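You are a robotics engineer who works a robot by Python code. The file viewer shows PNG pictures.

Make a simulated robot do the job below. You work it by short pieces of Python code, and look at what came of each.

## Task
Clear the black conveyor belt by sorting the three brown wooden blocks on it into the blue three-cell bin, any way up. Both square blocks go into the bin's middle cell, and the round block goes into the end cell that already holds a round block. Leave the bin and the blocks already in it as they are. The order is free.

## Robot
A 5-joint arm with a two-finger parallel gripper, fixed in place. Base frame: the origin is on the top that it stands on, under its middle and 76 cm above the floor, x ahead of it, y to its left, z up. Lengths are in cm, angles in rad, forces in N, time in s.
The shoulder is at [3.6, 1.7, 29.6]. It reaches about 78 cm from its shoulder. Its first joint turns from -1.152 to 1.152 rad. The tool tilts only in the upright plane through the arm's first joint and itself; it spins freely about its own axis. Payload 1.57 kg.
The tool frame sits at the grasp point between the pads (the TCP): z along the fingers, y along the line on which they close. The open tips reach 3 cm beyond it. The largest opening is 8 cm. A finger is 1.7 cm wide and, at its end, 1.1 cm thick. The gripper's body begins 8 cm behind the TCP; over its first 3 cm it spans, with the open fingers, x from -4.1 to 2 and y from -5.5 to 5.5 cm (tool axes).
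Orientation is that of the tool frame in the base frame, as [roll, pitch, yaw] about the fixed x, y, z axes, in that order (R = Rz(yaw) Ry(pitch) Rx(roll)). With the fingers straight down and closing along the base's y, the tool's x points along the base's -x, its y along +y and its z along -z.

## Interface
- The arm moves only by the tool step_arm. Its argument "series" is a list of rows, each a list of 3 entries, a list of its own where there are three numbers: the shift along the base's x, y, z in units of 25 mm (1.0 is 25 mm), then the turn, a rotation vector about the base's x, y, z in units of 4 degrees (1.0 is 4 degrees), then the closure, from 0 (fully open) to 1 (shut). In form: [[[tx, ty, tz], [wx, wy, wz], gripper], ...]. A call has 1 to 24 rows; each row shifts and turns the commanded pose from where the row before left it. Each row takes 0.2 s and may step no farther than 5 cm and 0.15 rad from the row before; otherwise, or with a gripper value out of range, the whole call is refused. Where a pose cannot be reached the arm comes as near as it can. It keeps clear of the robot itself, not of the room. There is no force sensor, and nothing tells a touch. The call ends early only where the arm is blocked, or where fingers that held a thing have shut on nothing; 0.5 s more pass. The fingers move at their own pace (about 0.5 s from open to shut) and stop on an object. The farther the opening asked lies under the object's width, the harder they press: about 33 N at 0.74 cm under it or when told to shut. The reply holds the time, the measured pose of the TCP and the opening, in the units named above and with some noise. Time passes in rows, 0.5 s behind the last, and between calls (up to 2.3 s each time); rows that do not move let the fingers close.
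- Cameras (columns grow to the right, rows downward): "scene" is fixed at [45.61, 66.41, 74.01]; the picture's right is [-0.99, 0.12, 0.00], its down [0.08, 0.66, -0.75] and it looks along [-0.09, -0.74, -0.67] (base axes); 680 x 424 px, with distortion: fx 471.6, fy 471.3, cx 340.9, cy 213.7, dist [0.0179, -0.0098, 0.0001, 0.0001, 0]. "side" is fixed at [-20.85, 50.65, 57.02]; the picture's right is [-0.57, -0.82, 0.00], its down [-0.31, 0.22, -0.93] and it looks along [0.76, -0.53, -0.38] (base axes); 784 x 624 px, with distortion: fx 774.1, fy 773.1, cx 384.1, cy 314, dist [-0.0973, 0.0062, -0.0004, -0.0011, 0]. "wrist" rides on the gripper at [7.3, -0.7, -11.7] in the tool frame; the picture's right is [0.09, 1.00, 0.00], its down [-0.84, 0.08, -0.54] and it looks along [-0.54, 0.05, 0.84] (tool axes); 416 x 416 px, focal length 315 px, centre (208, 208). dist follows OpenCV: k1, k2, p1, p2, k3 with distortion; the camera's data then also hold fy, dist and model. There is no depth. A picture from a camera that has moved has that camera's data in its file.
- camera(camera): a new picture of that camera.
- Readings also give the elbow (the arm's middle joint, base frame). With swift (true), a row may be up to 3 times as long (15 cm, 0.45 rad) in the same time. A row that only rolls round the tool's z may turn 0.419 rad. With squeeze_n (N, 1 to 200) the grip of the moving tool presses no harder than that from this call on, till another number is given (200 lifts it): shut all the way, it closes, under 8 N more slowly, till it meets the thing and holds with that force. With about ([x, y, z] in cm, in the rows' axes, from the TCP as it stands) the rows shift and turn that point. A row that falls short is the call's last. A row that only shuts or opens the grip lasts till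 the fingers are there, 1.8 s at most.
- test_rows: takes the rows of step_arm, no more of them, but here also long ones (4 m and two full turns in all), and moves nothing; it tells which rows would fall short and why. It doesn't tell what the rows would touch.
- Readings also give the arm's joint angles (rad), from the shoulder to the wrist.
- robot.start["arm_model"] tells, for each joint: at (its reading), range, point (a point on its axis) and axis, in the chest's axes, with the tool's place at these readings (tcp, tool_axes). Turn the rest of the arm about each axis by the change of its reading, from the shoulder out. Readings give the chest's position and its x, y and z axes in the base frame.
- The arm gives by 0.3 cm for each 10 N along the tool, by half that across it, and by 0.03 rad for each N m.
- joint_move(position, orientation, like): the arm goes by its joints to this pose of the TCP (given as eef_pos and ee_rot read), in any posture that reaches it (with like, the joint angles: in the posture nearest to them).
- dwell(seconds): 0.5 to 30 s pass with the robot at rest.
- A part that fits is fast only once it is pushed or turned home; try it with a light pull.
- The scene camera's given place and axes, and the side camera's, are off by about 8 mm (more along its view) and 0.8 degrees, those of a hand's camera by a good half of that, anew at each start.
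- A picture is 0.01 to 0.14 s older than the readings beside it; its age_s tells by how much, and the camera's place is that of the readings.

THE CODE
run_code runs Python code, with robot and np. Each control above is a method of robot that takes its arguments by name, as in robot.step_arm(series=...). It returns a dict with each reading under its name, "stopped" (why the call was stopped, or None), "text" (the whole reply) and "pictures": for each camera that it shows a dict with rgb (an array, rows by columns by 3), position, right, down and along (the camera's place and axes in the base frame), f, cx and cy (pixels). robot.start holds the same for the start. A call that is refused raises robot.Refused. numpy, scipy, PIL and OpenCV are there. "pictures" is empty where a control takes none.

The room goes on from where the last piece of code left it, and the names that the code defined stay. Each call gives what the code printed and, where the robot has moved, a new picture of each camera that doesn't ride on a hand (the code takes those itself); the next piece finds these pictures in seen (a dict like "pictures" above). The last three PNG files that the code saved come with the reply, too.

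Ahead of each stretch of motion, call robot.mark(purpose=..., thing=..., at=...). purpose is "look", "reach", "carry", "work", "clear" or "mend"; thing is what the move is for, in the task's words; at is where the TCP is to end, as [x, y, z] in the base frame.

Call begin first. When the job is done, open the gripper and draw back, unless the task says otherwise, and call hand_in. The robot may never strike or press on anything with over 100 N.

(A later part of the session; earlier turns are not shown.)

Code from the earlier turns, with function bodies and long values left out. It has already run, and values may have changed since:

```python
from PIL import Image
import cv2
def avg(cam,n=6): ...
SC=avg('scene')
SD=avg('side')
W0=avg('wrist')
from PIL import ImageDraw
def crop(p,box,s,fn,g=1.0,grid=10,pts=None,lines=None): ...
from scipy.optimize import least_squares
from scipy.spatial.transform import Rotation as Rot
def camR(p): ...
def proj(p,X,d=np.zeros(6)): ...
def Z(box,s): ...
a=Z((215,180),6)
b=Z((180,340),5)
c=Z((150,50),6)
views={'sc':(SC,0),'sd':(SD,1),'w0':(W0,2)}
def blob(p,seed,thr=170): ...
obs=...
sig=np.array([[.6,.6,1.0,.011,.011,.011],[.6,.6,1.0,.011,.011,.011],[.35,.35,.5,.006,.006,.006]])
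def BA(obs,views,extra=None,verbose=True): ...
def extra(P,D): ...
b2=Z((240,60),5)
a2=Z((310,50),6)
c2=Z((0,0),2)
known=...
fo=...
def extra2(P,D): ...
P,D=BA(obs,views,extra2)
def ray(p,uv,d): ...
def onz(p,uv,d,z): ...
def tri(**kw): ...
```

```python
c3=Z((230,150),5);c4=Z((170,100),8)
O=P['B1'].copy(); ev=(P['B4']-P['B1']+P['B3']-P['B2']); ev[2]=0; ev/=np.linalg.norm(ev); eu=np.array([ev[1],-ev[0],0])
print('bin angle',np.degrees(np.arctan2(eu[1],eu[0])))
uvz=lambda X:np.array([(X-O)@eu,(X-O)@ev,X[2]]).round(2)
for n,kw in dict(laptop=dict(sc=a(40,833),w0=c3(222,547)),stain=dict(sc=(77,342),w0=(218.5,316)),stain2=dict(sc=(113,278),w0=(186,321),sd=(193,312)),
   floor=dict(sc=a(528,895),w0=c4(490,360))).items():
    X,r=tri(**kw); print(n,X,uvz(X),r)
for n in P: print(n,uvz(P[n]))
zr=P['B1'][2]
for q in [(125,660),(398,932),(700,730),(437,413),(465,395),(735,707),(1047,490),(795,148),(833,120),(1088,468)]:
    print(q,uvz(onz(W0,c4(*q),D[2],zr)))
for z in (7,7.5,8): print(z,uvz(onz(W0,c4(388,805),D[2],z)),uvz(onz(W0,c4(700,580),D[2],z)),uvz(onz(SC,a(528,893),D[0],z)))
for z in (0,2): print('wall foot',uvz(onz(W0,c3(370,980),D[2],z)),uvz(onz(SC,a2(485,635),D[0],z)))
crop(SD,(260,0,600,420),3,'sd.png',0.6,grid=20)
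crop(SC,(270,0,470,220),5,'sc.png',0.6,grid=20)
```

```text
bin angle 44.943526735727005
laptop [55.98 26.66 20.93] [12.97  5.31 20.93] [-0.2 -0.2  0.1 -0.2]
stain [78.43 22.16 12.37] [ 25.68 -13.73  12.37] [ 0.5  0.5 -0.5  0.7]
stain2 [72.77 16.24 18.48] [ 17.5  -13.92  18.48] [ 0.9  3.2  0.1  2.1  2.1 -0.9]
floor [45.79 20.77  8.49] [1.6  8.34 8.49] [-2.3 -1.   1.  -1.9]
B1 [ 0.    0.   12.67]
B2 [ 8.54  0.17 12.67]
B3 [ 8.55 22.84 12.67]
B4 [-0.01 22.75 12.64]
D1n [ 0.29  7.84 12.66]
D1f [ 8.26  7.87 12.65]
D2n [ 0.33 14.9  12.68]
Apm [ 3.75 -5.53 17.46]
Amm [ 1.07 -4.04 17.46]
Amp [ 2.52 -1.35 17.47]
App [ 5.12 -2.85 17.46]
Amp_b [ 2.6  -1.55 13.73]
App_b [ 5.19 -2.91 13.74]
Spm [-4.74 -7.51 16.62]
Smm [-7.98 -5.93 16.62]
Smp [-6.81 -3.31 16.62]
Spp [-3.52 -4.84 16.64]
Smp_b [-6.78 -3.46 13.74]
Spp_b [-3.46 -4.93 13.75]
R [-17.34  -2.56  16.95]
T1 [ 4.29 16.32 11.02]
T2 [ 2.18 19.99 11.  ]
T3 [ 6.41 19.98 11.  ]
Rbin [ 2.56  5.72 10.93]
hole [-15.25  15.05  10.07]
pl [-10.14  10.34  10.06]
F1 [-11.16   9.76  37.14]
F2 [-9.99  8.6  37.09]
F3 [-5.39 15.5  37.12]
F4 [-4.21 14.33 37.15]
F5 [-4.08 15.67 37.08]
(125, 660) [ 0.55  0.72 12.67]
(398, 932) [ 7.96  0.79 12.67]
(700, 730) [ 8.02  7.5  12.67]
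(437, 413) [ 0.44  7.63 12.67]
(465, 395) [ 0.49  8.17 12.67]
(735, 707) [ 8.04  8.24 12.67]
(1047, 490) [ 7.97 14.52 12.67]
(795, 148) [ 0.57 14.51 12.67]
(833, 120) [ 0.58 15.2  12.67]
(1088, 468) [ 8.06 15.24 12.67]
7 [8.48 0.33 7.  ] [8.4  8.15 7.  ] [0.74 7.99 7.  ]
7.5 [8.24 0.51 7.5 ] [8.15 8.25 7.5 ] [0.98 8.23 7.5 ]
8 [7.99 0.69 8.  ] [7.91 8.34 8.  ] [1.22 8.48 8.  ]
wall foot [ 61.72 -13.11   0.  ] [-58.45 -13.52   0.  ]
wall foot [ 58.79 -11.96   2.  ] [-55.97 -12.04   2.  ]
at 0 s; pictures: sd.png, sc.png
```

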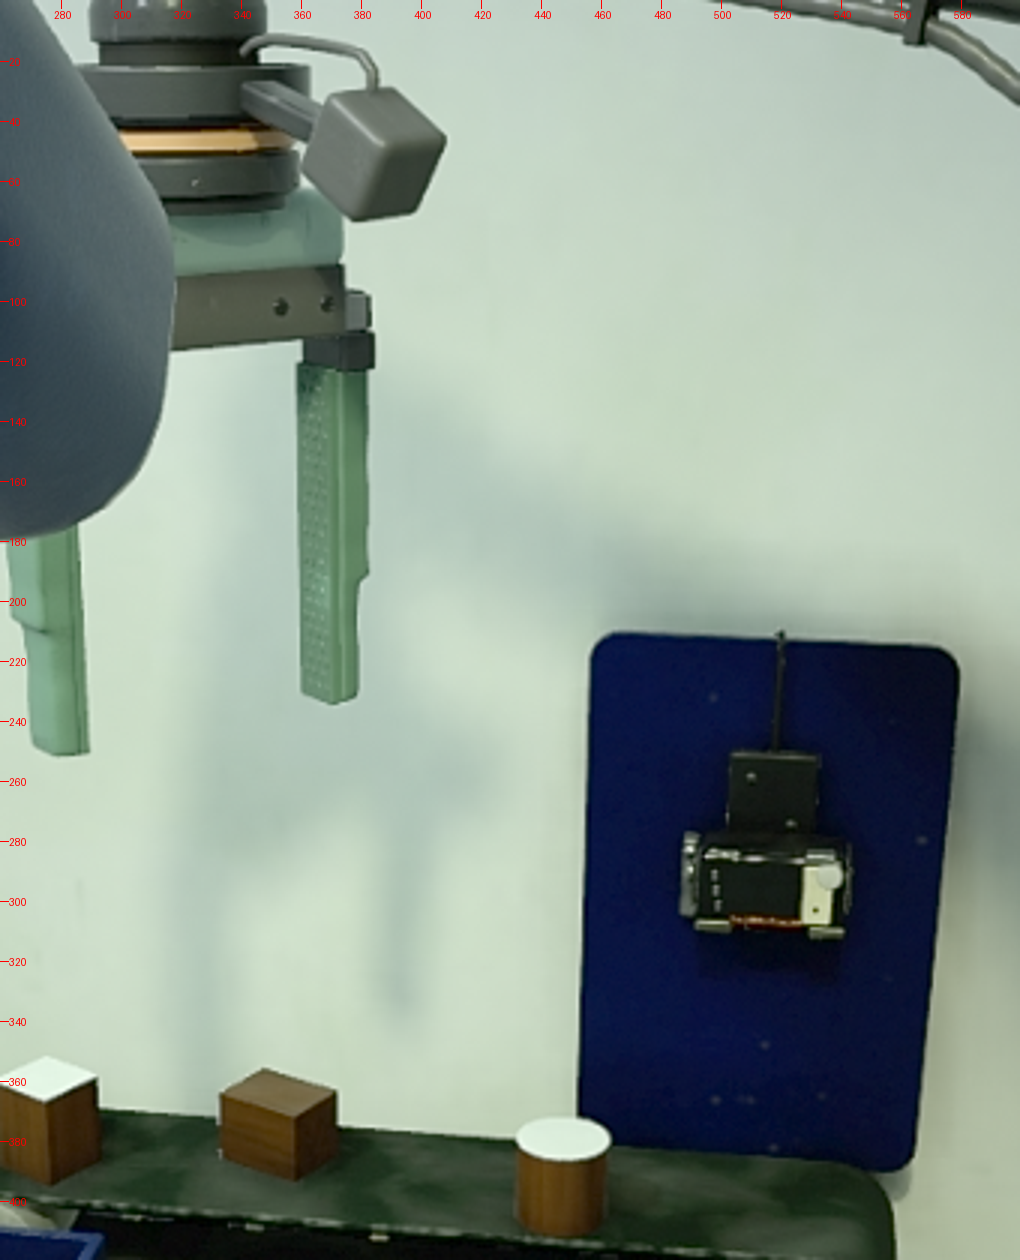

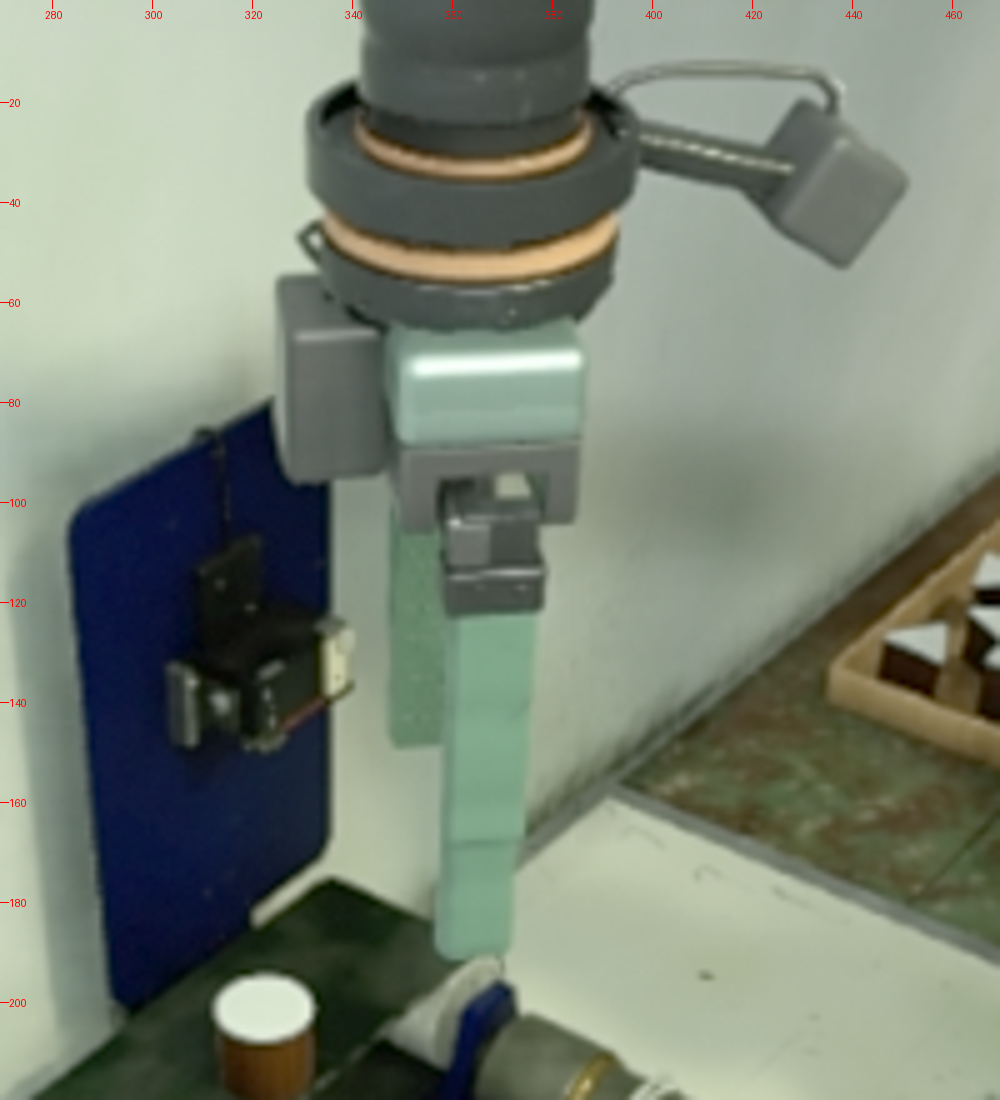

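```python
from math import comb
cmd=dict(p=np.array([36.6,16.83,40.11]),yaw=0.0,g=0.0)
def yaw_of(r):
    R=Rot.from_euler('xyz',r['ee_rot']).as_matrix(); return np.degrees(np.arctan2(-R[0,1],R[1,1])),R[:,2].round(4)
def plan(ctrl,yaw=None,w=None,n=10,yr=(0,1),gr=(0,1)):
    C=np.array([cmd['p']]+[np.array(x,float) for x in ctrl]); m=len(C)-1
    t=np.linspace(0,1,400); B=sum(comb(m,i)*((1-t)**(m-i)*t**i)[:,None]*C[i] for i in range(m+1))
    L=np.r_[0,np.cumsum(np.linalg.norm(np.diff(B,axis=0),axis=1))]+1e-9*t
    tt=np.linspace(0,1,n+1); sm=lambda x:(lambda y:3*y**2-2*y**3)(np.clip(x,0,1))
    pts=np.c_[[np.interp(sm(tt)*L[-1],L,B[:,k]) for k in range(3)]].T
    y1=cmd['yaw'] if yaw is None else yaw; g1=cmd['g'] if w is None else 1-w/8
    ys=cmd['yaw']+(y1-cmd['yaw'])*sm((tt-yr[0])/(yr[1]-yr[0])); gs=cmd['g']+(g1-cmd['g'])*sm((tt-gr[0])/(gr[1]-gr[0]))
    rows=[[((pts[i+1]-pts[i])/2.5).tolist(),[0,0,float(ys[i+1]-ys[i])/4],float(gs[i+1])] for i in range(n)]
    return rows,pts,y1,g1
def rep(r):
    print(r['stopped'],'t',r['clock'],'pos',r['eef_pos'],'cmd',cmd['p'].round(2),'yaw',yaw_of(r),'cmd',cmd['yaw'],'w',r['gripper_width'])
def go(ctrl,sq=None,**kw):
    global last
    rows,pts,y1,g1=plan(ctrl,**kw)
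    r=robot.step_arm(series=rows,**({'squeeze_n':sq} if sq else {}))
    cmd.update(p=pts[-1],yaw=y1,g=g1); last=r; rep(r); return r
cA=np.mean([P[k] for k in ('Apm','Amm','Amp','App')],0); print(cA)
tgt=[cA[0],cA[1],24.0]
ctrl=[[cA[0]-1,cA[1],32],tgt]
rows=plan(ctrl,yaw=16,w=5.2,n=11)[0]
t=robot.test_rows(series=rows); print(t['text'])
robot.mark(purpose='reach',thing='upright square block',at=[cA[0],cA[1],18.5])
go(ctrl,yaw=16,w=5.2,n=11)
W1=avg('wrist');SC1=avg('scene');SD1=avg('side');r1=last
crop(W1,(0,0,416,416),3,'w.png',0.6,grid=20)
print({k:v for k,v in W1.items() if k!='rgb'})
```

```text
[55.18719183 13.49926163 17.45925115]
every row is in reach
None t 2.7 pos [55.15, 13.55, 23.97] cmd [55.19 13.5  24.  ] yaw (np.float64(16.076638987220136), array([-0.004 , -0.0005, -1.    ])) cmd 16 w 5.27
{'position': array([48.33, 10.91, 35.6 ]), 'right': array([-0.3652,  0.931 ,  0.001 ]), 'down': array([0.7829, 0.3066, 0.5414]), 'along': array([ 0.5037,  0.1985, -0.8408]), 'f': 315.3, 'cx': 208.0, 'cy': 208.0, 'age_s': 0.039}
at 3 s; pictures: scene, side, w.png
```

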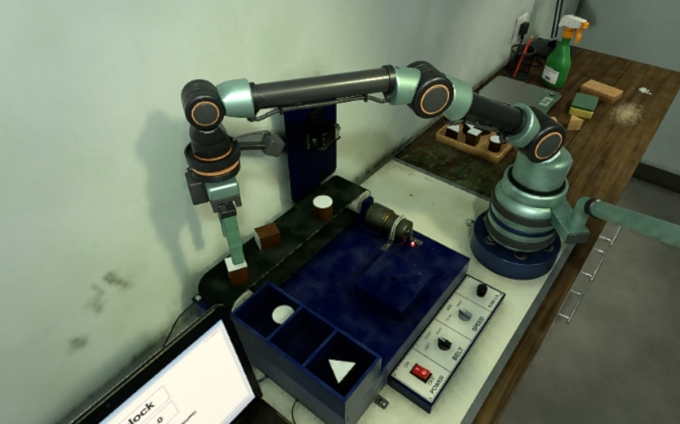

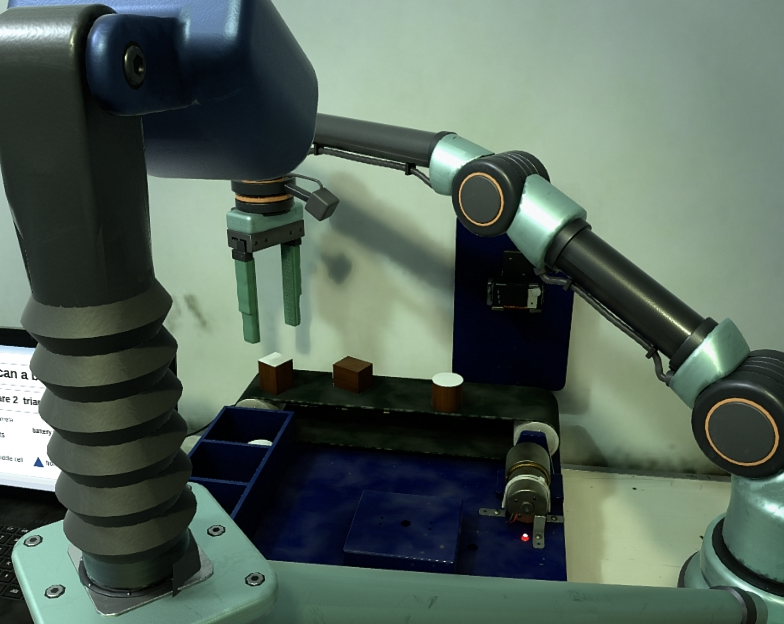

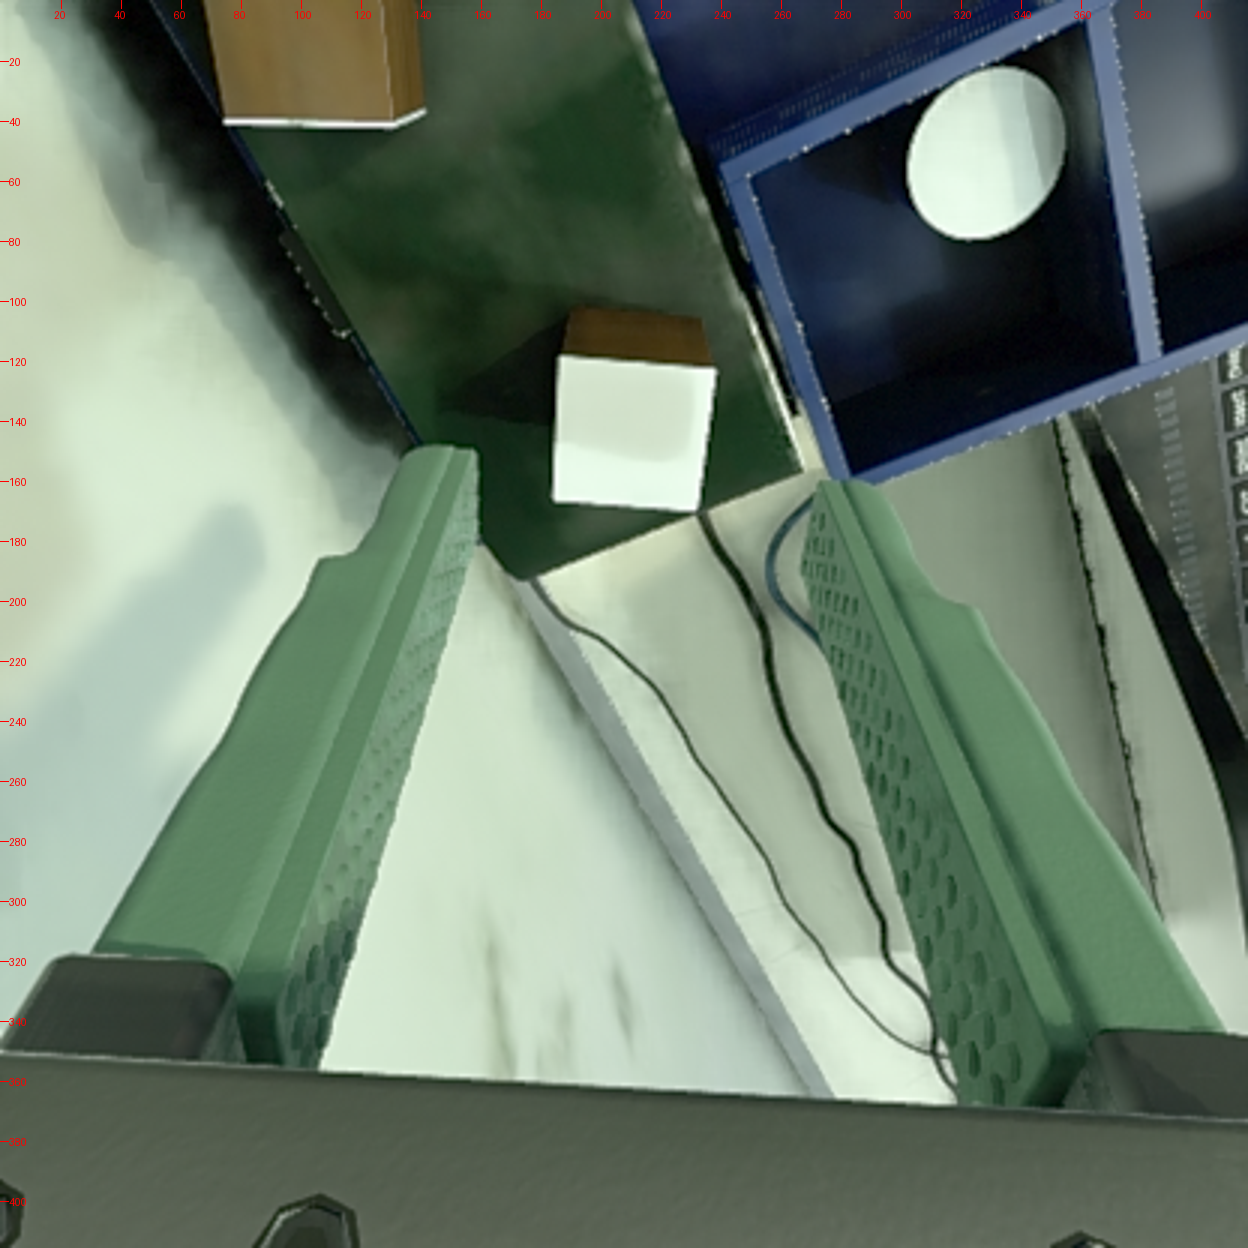

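```python
e=Z((0,0),3)
views['w1']=(W1,2)
for n,q in dict(Amm=(559,353),Amp=(717,368),App=(698,512),Apm=(552,500),Amp_b=(701,318),B1=(719,163),Rbin=(986,153),D1f=(1153,367),Spm=(224,125),Spp=(394,129),Spp_b=(426,114)).items():
    print(n,(proj(W1,P[n],D[2])[0]-e(*q)).round(1)); obs[n]['w1']=e(*q)
crop(SD1,(220,220,320,400),7,'sd.png',0.6)
crop(SC1,(180,160,290,300),8,'sc.png',0.6)
crop(W1,(110,90,340,230),6,'w.png',0.6)
```

```text
Amm [1.9 0.9]
Amp [3.6 0.2]
App [1.7 0.3]
Apm [1.3 1.7]
Amp_b [1.2 1.8]
B1 [1.9 1.6]
Rbin [1.4 2.3]
D1f [0.5 0.9]
Spm [ 4.6 -3.8]
Spp [ 5.  -4.1]
Spp_b [ 2.9 -1.5]
at 3 s; pictures: sd.png, sc.png, w.png
```

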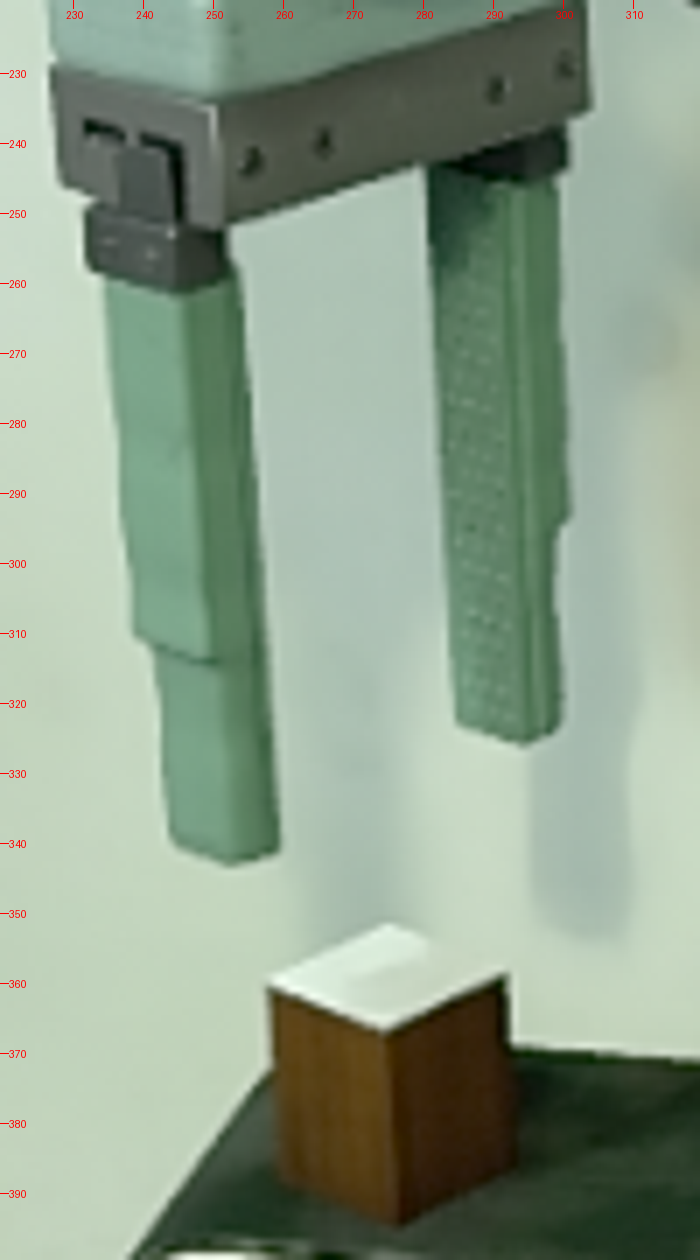

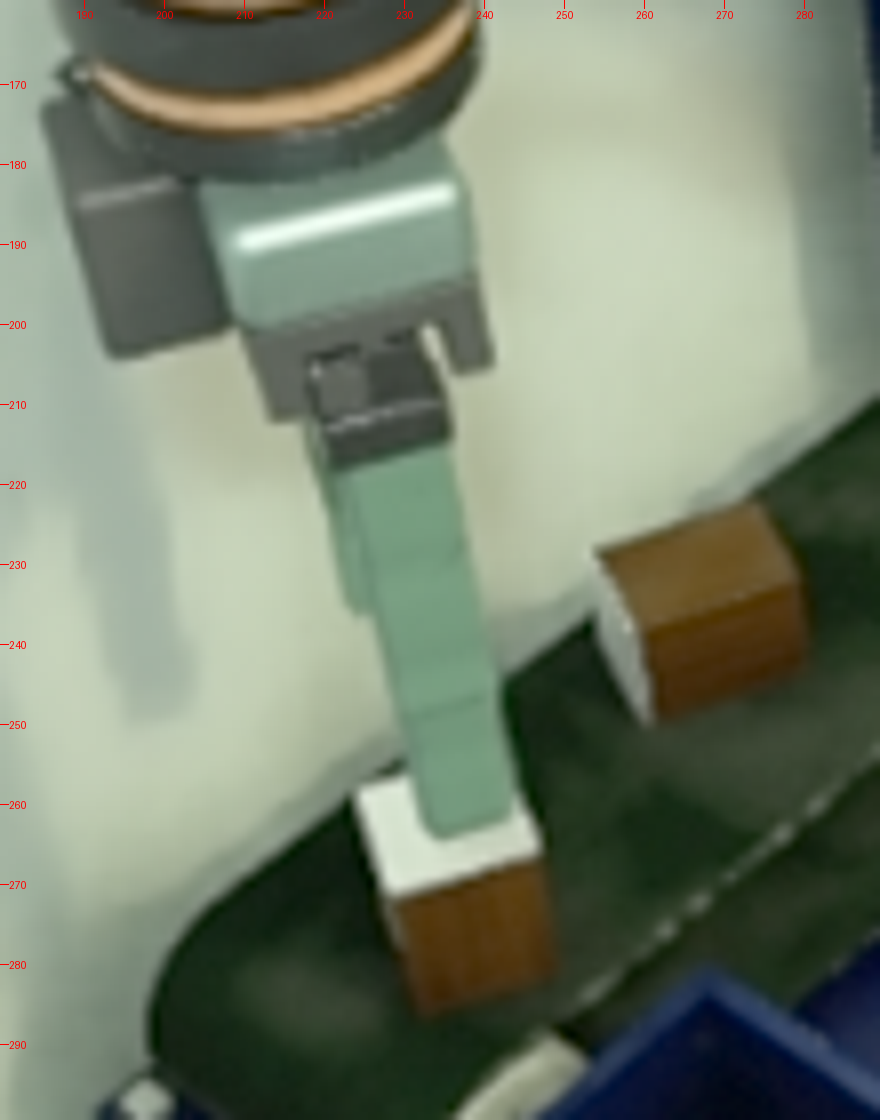

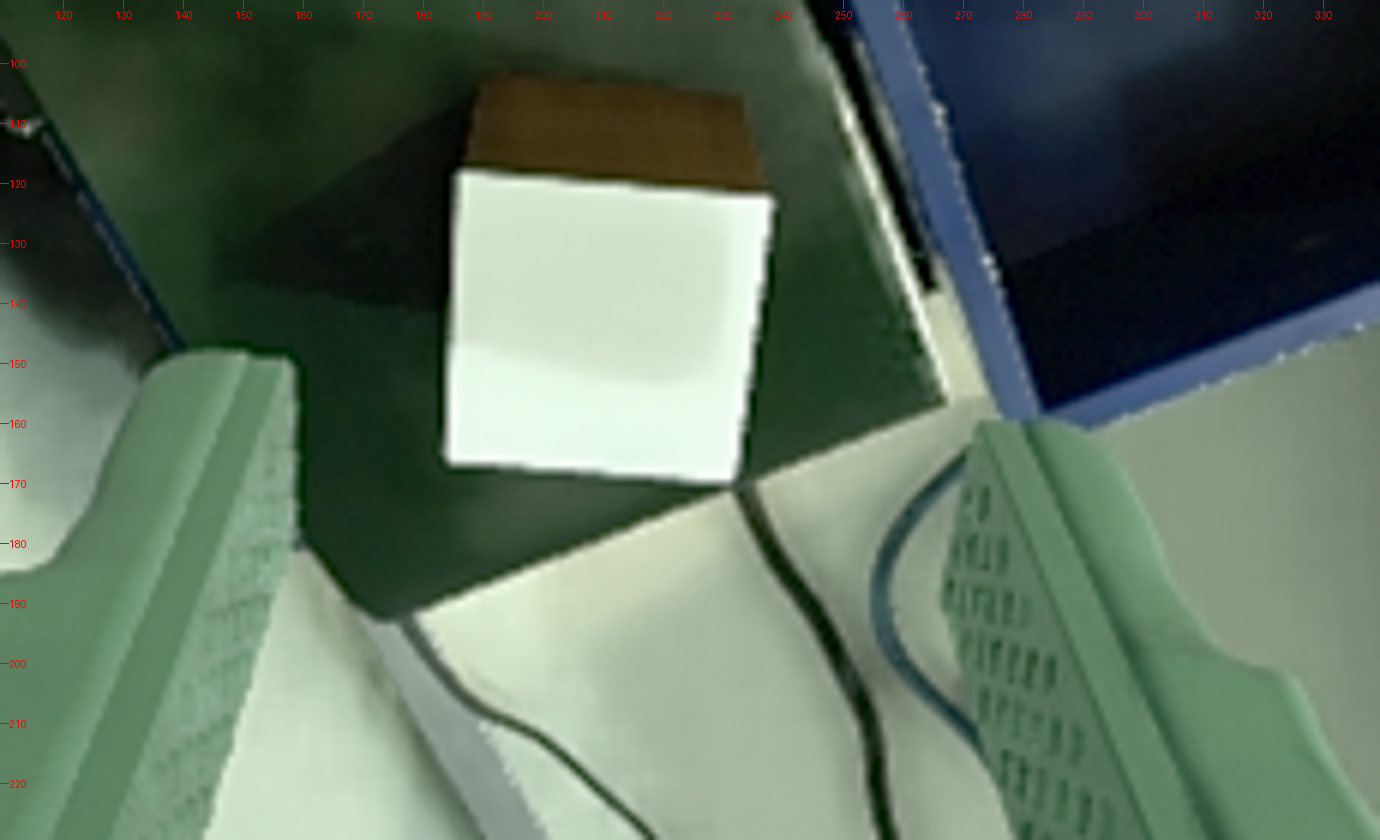

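```python
def pose(r,c=None):
    p=np.array(r['eef_pos'],float); return (p if c is None else (p+c)/2),Rot.from_euler('xyz',r['ee_rot']).as_matrix()
poses={0:(*pose(robot.start,np.array([36.6,16.83,40.11])),8.0),1:(*pose(r1),5.23)}
for k,W in ((0,W0),(1,W1)):
    p,R,w=poses[k]; print((W['position']-p)@R,(camR(W)@R).round(4))
Mc=np.mean([camR(W0)@poses[0][1],camR(W1)@poses[1][1]],0)
def wview(W,k):
    p,R,w=poses[k]; q=dict(W); q['position']=p+R@np.array([7.3,-0.67,-11.67]); M=Mc@R.T; q['right'],q['down'],q['along']=M; return q
views['w0']=(wview(W0,0),2);views['w1']=(wview(W1,1),2)
for n in fo: obs.pop(n,None)
b3=Z((220,220),7);a3=Z((180,160),8);e2=Z((110,90),6)
# finger obs: (pose, view, sx, sy, outer, uv)
fobs=[(0,'sd',1,-1,0,b2(655,874)),(0,'w0',1,-1,0,c2(260,295)),(0,'sd',-1,-1,0,b2(602,856)),(0,'sc',-1,-1,0,a2(227,597)),(0,'w0',-1,-1,0,c2(263,356)),
(0,'sd',1,1,0,b2(250,955)),(0,'w0',1,1,0,c(902,672)),(0,'w0',-1,1,0,c(856,853)),(0,'sc',0,1,1,a2(327,852)),
(1,'sd',1,-1,0,b3(522,745)),(1,'sd',-1,-1,0,b3(457,724)),(1,'sd',1,1,0,b3(281,852)),(1,'sc',0,1,1,a3(472,832)),(1,'sc',-1,-1,0,a3(348,615)),
(1,'w1',1,-1,0,e2(296,356)),(1,'w1',-1,-1,0,e2(298,545)),(1,'w1',1,1,0,e2(976,420)),(1,'w1',-1,1,0,e2(939,602))]
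for n in ('Spm','Spp','Spp_b'): obs[n].pop('w1',None)
def BA2(verbose=True):
    global P,D,DV,FP
    names=list(obs); ks=list(poses); nk=len(ks)
    def unpack(x):
        D=x[:18].reshape(3,6); fp=x[18:22]; dv=dict(zip(ks,x[22:22+6*nk].reshape(nk,6))); Q=dict(zip(names,x[22+6*nk:].reshape(-1,3)))
        DV={v:(D[views[v][1]]+(dv[int(v[1:])] if v[0]=='w' else 0)) for v in views}
        return D,fp,dv,Q,DV
    def res(x):
        D,fp,dv,Q,DV=unpack(x)
        r=[(D/sig).ravel(),fp/[0.3,0.08,0.08,0.2]]+[dv[k]/[.04,.04,.04,.002,.002,.002] for k in ks]
        for v in views:
            ns=[n for n in names if v in obs[n]]
            if ns: r.append(((proj(views[v][0],np.array([Q[n] for n in ns]),DV[v])-np.array([obs[n][v] for n in ns]))/0.5).ravel())
        for k,v,sx,sy,o,uv in fobs:
            p,R,w=poses[k]; X=p+R@np.array([sx*(0.85+fp[1]),sy*(w/2+(1.1+fp[3] if o else fp[0])),3+fp[2]])
            r.append((proj(views[v][0],X,D[views[v][1]])[0]-uv)/0.8)
        r.append(extra(Q,D)); return np.concatenate(r)
    x0=np.r_[D.ravel(),np.zeros(4+6*nk),np.concatenate([P.get(n,np.array([48,18,12.])) for n in names])]
    s=least_squares(res,x0); s=least_squares(res,s.x,loss='soft_l1',f_scale=2)
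    D,FP,dv,P,DV=unpack(s.x)
    print(D.round(3),FP.round(2),s.cost)
    if verbose:
        for n in names: print(n,P[n].round(2),{v:(proj(views[v][0],P[n],DV[v])[0]-uv).round(1).tolist() for v,uv in obs[n].items()})
BA2()
zA=P['Amm'][2]
q=np.array([onz(views['w1'][0],e2(*x),DV['w1'],zA) for x in [(457,169),(774,198),(737,486),(444,463)]]);print(q.round(2),q.mean(0))
for i in range(4):
    d=q[(i+1)%4]-q[i];print(np.linalg.norm(d),np.degrees(np.arctan2(d[1],d[0]))%90)
```

```text
[  7.1376922   -0.58170063 -11.63464543] [[ 0.0905  0.9959  0.0007]
 [-0.8381  0.0766 -0.5402]
 [-0.538   0.0483  0.8416]]
[  7.33082399  -0.64124849 -11.60115166] [[ 0.0931  0.9957 -0.    ]
 [-0.835   0.0781 -0.5447]
 [-0.5423  0.0507  0.8386]]
[[ 0.7    0.067  0.799  0.001 -0.002 -0.008]
 [ 0.01   0.029  0.997  0.004 -0.004  0.003]
 [-0.231  0.162  0.753  0.007 -0.006  0.001]] [ 0.11 -0.02 -0.02  0.03] 31.738542785088
B1 [50.57 13.61 12.57] {'sc': [0.1, 0.1], 'sd': [0.4, 0.1], 'w0': [-0.1, -0.1], 'w1': [0.1, 0.2]}
B2 [56.52 19.82 12.57] {'sc': [0.3, 0.6], 'sd': [-0.2, -0.2], 'w0': [-0.7, -0.0]}
B3 [40.41 35.91 12.56] {'sc': [0.7, 0.1], 'w0': [-0.2, 0.5]}
B4 [34.39 29.77 12.54] {'sc': [-0.5, -0.4], 'w0': [0.4, -0.2]}
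D1n [45.21 19.4  12.56] {'sc': [0.3, -0.2], 'sd': [-0.3, 0.2], 'w0': [-0.2, 0.1]}
D1f [50.84 25.11 12.56] {'sc': [-0.3, -0.2], 'sd': [-0.2, -0.2], 'w0': [0.5, -0.3], 'w1': [-0.2, -0.2]}
D2n [40.22 24.45 12.57] {'sc': [-0.3, 0.3], 'sd': [0.5, 0.0], 'w0': [0.3, 0.1]}
Apm [57.16 12.39 17.38] {'sc': [-0.0, 0.1], 'sd': [0.1, -0.1], 'w0': [0.2, -0.4], 'w1': [-0.1, 0.1]}
Amm [54.24 11.54 17.37] {'sc': [0.1, 0.9], 'sd': [0.9, -0.2], 'w0': [0.4, 0.7], 'w1': [-0.0, -0.1]}
Amp [53.42 14.43 17.36] {'sc': [-0.5, 0.1], 'sd': [0.2, -0.0], 'w0': [-0.3, 0.5], 'w1': [0.3, -0.2]}
App [56.3  15.27 17.37] {'sc': [-0.2, -0.4], 'sd': [-0.8, 0.2], 'w0': [-0.2, 0.3], 'w1': [-0.0, -0.4]}
Amp_b [53.49 14.38 13.65] {'sc': [0.3, -0.1], 'sd': [0.2, -0.1], 'w0': [0.1, -0.1], 'w1': [-0.0, 0.2]}
App_b [56.32 15.26 13.65] {'sc': [-0.3, -0.2], 'sd': [-0.5, -0.4], 'w0': [-0.2, -1.4]}
Spm [52.56  4.94 16.56] {'sc': [0.0, -0.3], 'sd': [-0.1, 0.1]}
Smm [49.14  3.75 16.57] {'sc': [0.0, -0.4], 'sd': [-0.1, 0.2]}
Smp [48.11  6.45 16.56] {'sc': [0.0, -0.4], 'sd': [-0.2, 0.1]}
Spp [51.53  7.71 16.59] {'sc': [-0.2, -0.0], 'sd': [0.0, 0.2]}
Smp_b [48.24  6.35 13.66] {'sc': [-0.1, -0.2], 'sd': [-0.1, 0.1]}
Spp_b [51.63  7.67 13.67] {'sc': [-0.1, 0.2], 'sd': [0.1, 0.1]}
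R [40.09 -0.5  16.93] {'sc': [0.1, 0.3], 'sd': [0.2, -0.1], 'w0': [0.0, 0.1]}
T1 [42.02 28.25 10.9 ] {'sc': [-0.0, 0.2], 'w0': [-0.2, -0.1]}
T2 [37.92 29.36 10.88] {'sc': [-0.2, -0.1], 'w0': [0.1, -0.1]}
T3 [40.92 32.36 10.87] {'sc': [0.2, -0.1], 'w0': [0.1, 0.2]}
Rbin [48.29 19.48 10.82] {'sc': [0.2, -0.2], 'w0': [-0.1, -0.4], 'w1': [0.0, 0.3]}
hole [29.06 13.49  9.99] {'sc': [0.0, 0.3], 'sd': [0.1, -0.1]}
pl [36.03 13.76  9.97] {'sc': [0.1, 0.0], 'sd': [-0.1, -0.0], 'w0': [-0.1, 0.0]}
[[54.28 11.54 17.37]
 [53.45 14.43 17.37]
 [56.33 15.3  17.37]
 [57.18 12.4  17.37]] [55.31149551 13.41913875 17.3737242 ]
3.0043301668914064 15.932266045796624
3.010707741510666 16.849374557407483
3.0235325526803125 16.308053875402905
3.0302917329363743 16.481574099855095
at 3 s; pictures: none, as the robot has not moved
```

```python
robot.mark(purpose='reach',thing='upright square block',at=[55.3,13.42,18.45])
go([[55.3,13.42,21],[55.3,13.42,18.45]],yaw=16.4,w=4.4,n=5)
r=robot.step_arm(series=[[[0,0,0],[0,0,0],1.0]],squeeze_n=18); cmd['g']=1.0; rep(r); r2=r
W2=avg('wrist');SD2=avg('side')
crop(W2,(0,0,416,416),3,'w.png',0.6,grid=20)
crop(SD2,(220,260,320,420),6,'sd.png',0.6)
```

```text
None t 4.1 pos [55.33, 13.3, 18.33] cmd [55.3  13.42 18.45] yaw (np.float64(16.59225432399875), array([-0.0024,  0.001 , -1.    ])) cmd 16.4 w 4.4
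None t 5.2 pos [55.34, 13.39, 18.29] cmd [55.3  13.42 18.45] yaw (np.float64(16.592071820038285), array([-0.0043,  0.0004, -1.    ])) cmd 16.4 w 2.81
at 5 s; pictures: scene, side, w.png, sd.png
```

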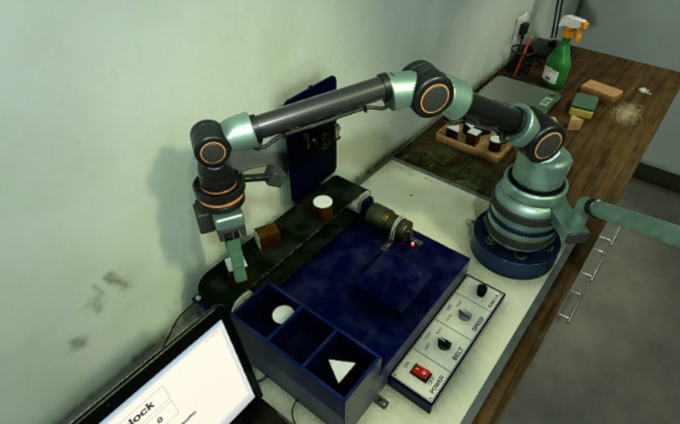

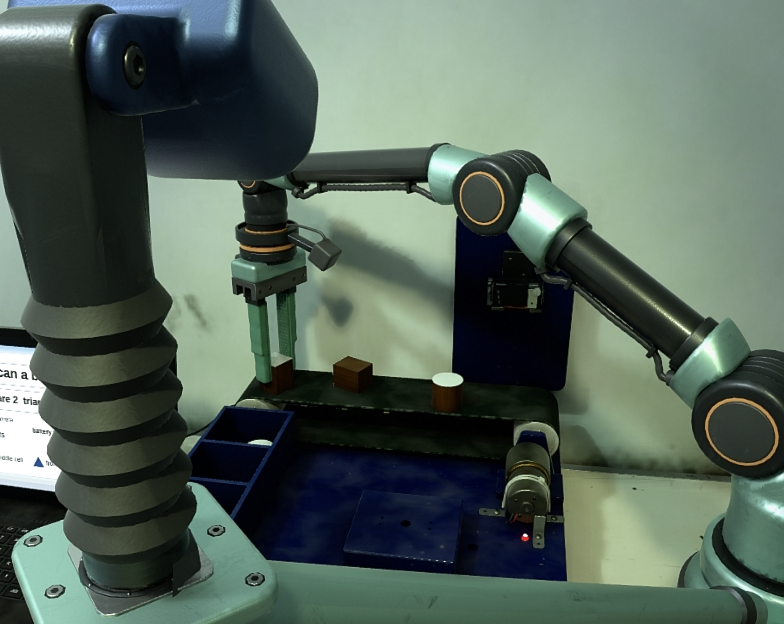

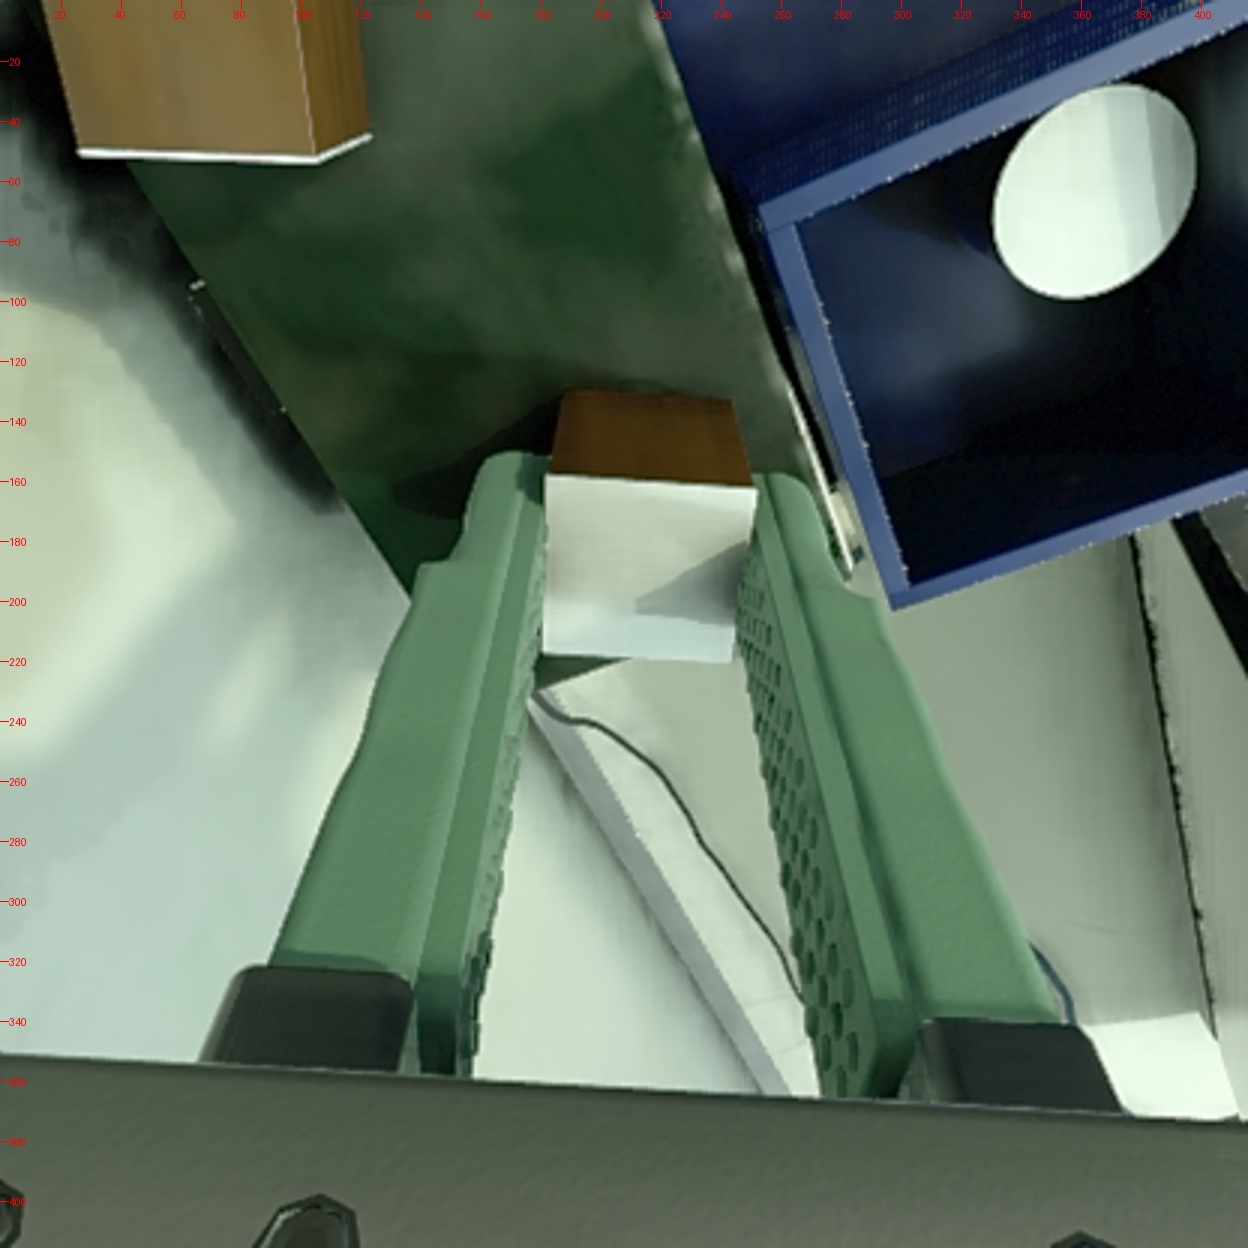

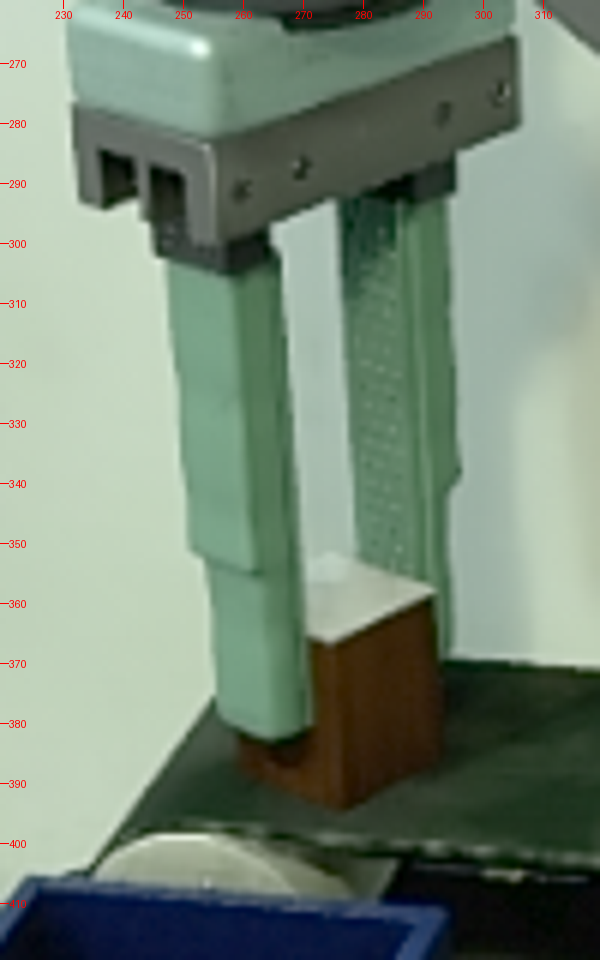

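```python
poses[2]=((np.array(r2['eef_pos'])+last['eef_pos'])/2,Rot.from_euler('xyz',[r2['ee_rot'],last['ee_rot']]).mean().as_matrix(),2.81)
views['w2']=(wview(W2,2),2)
obs['B1']['w2']=e(757,205);obs['B2']['w2']=e(893,611)
obs['I1']=dict(w0=c4(125,660),w1=e(749,179),w2=e(794,224)); obs['I2']=dict(w0=c4(398,932),w1=e2(1043,411),w2=e(909,585))
obs['I3']=dict(w0=c4(700,730),w1=e(1140,363)); obs['I4']=dict(w0=c4(437,413),w1=e(1087,20))
BA2(False)
def frame():
    global O,eu,ev,ang
    O=P['B1'].copy();O[2]=0
    ev=(P['B4']-P['B1']+P['B3']-P['B2']); t=P['B2']-P['B1']+P['B3']-P['B4']; ev=ev+np.array([-t[1],t[0],0]); ev[2]=0; ev/=np.linalg.norm(ev); eu=np.array([ev[1],-ev[0],0]); ang=np.degrees(np.arctan2(eu[1],eu[0])); print('O',O,'ang',ang)
frame()
XY=lambda u,v,z:O+u*eu+v*ev+np.array([0,0,z])
for n in ('B1','B2','B3','B4','I1','I2','I3','I4','D1n','D1f','D2n','Rbin'): print(n,uvz(P[n]))
cmd['p']=poses[2][0].copy();cmd['yaw']=16.55
T=XY(2.35,11.35,18.2);print(T)
robot.mark(purpose='carry',thing='upright square block',at=[T[0],T[1],12.4])
go([cmd['p']+[0,0,4.5],T+[0,0,4.5],T],yaw=ang,n=10);r3=last
W3=avg('wrist');SD3=avg('side');SC3=avg('scene')
crop(W3,(0,0,416,416),3,'w.png',0.5,grid=20)
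```

```text
[[ 0.752  0.05   0.753  0.001 -0.003 -0.007]
 [-0.04   0.106  0.946  0.005 -0.003  0.003]
 [-0.205  0.137  0.741  0.005 -0.008 -0.   ]] [ 0.11 -0.01 -0.02  0.01] 37.87879972919639
O [50.63633369 13.55902425  0.        ] ang 45.1503750301195
B1 [ 0.    0.   12.52]
B2 [ 8.62  0.05 12.49]
B3 [ 8.67 22.96 12.5 ]
B4 [ 0.06 22.9  12.48]
I1 [ 0.62  0.51 12.11]
I2 [ 8.38  0.53 12.07]
I3 [ 8.03  7.58 12.73]
I4 [ 0.56  7.69 12.47]
D1n [ 0.34  7.88 12.51]
D1f [ 8.36  7.92 12.51]
D2n [ 0.4  15.   12.51]
Rbin [ 2.56  5.76 10.77]
[44.24696974 23.22965134 18.2       ]
None t 7.7 pos [44.27, 23.42, 18.18] cmd [44.25 23.23 18.2 ] yaw (np.float64(45.06862175138162), array([-0.0003, -0.0025, -1.    ])) cmd 45.1503750301195 w 2.81
at 8 s; pictures: scene, side, w.png
```

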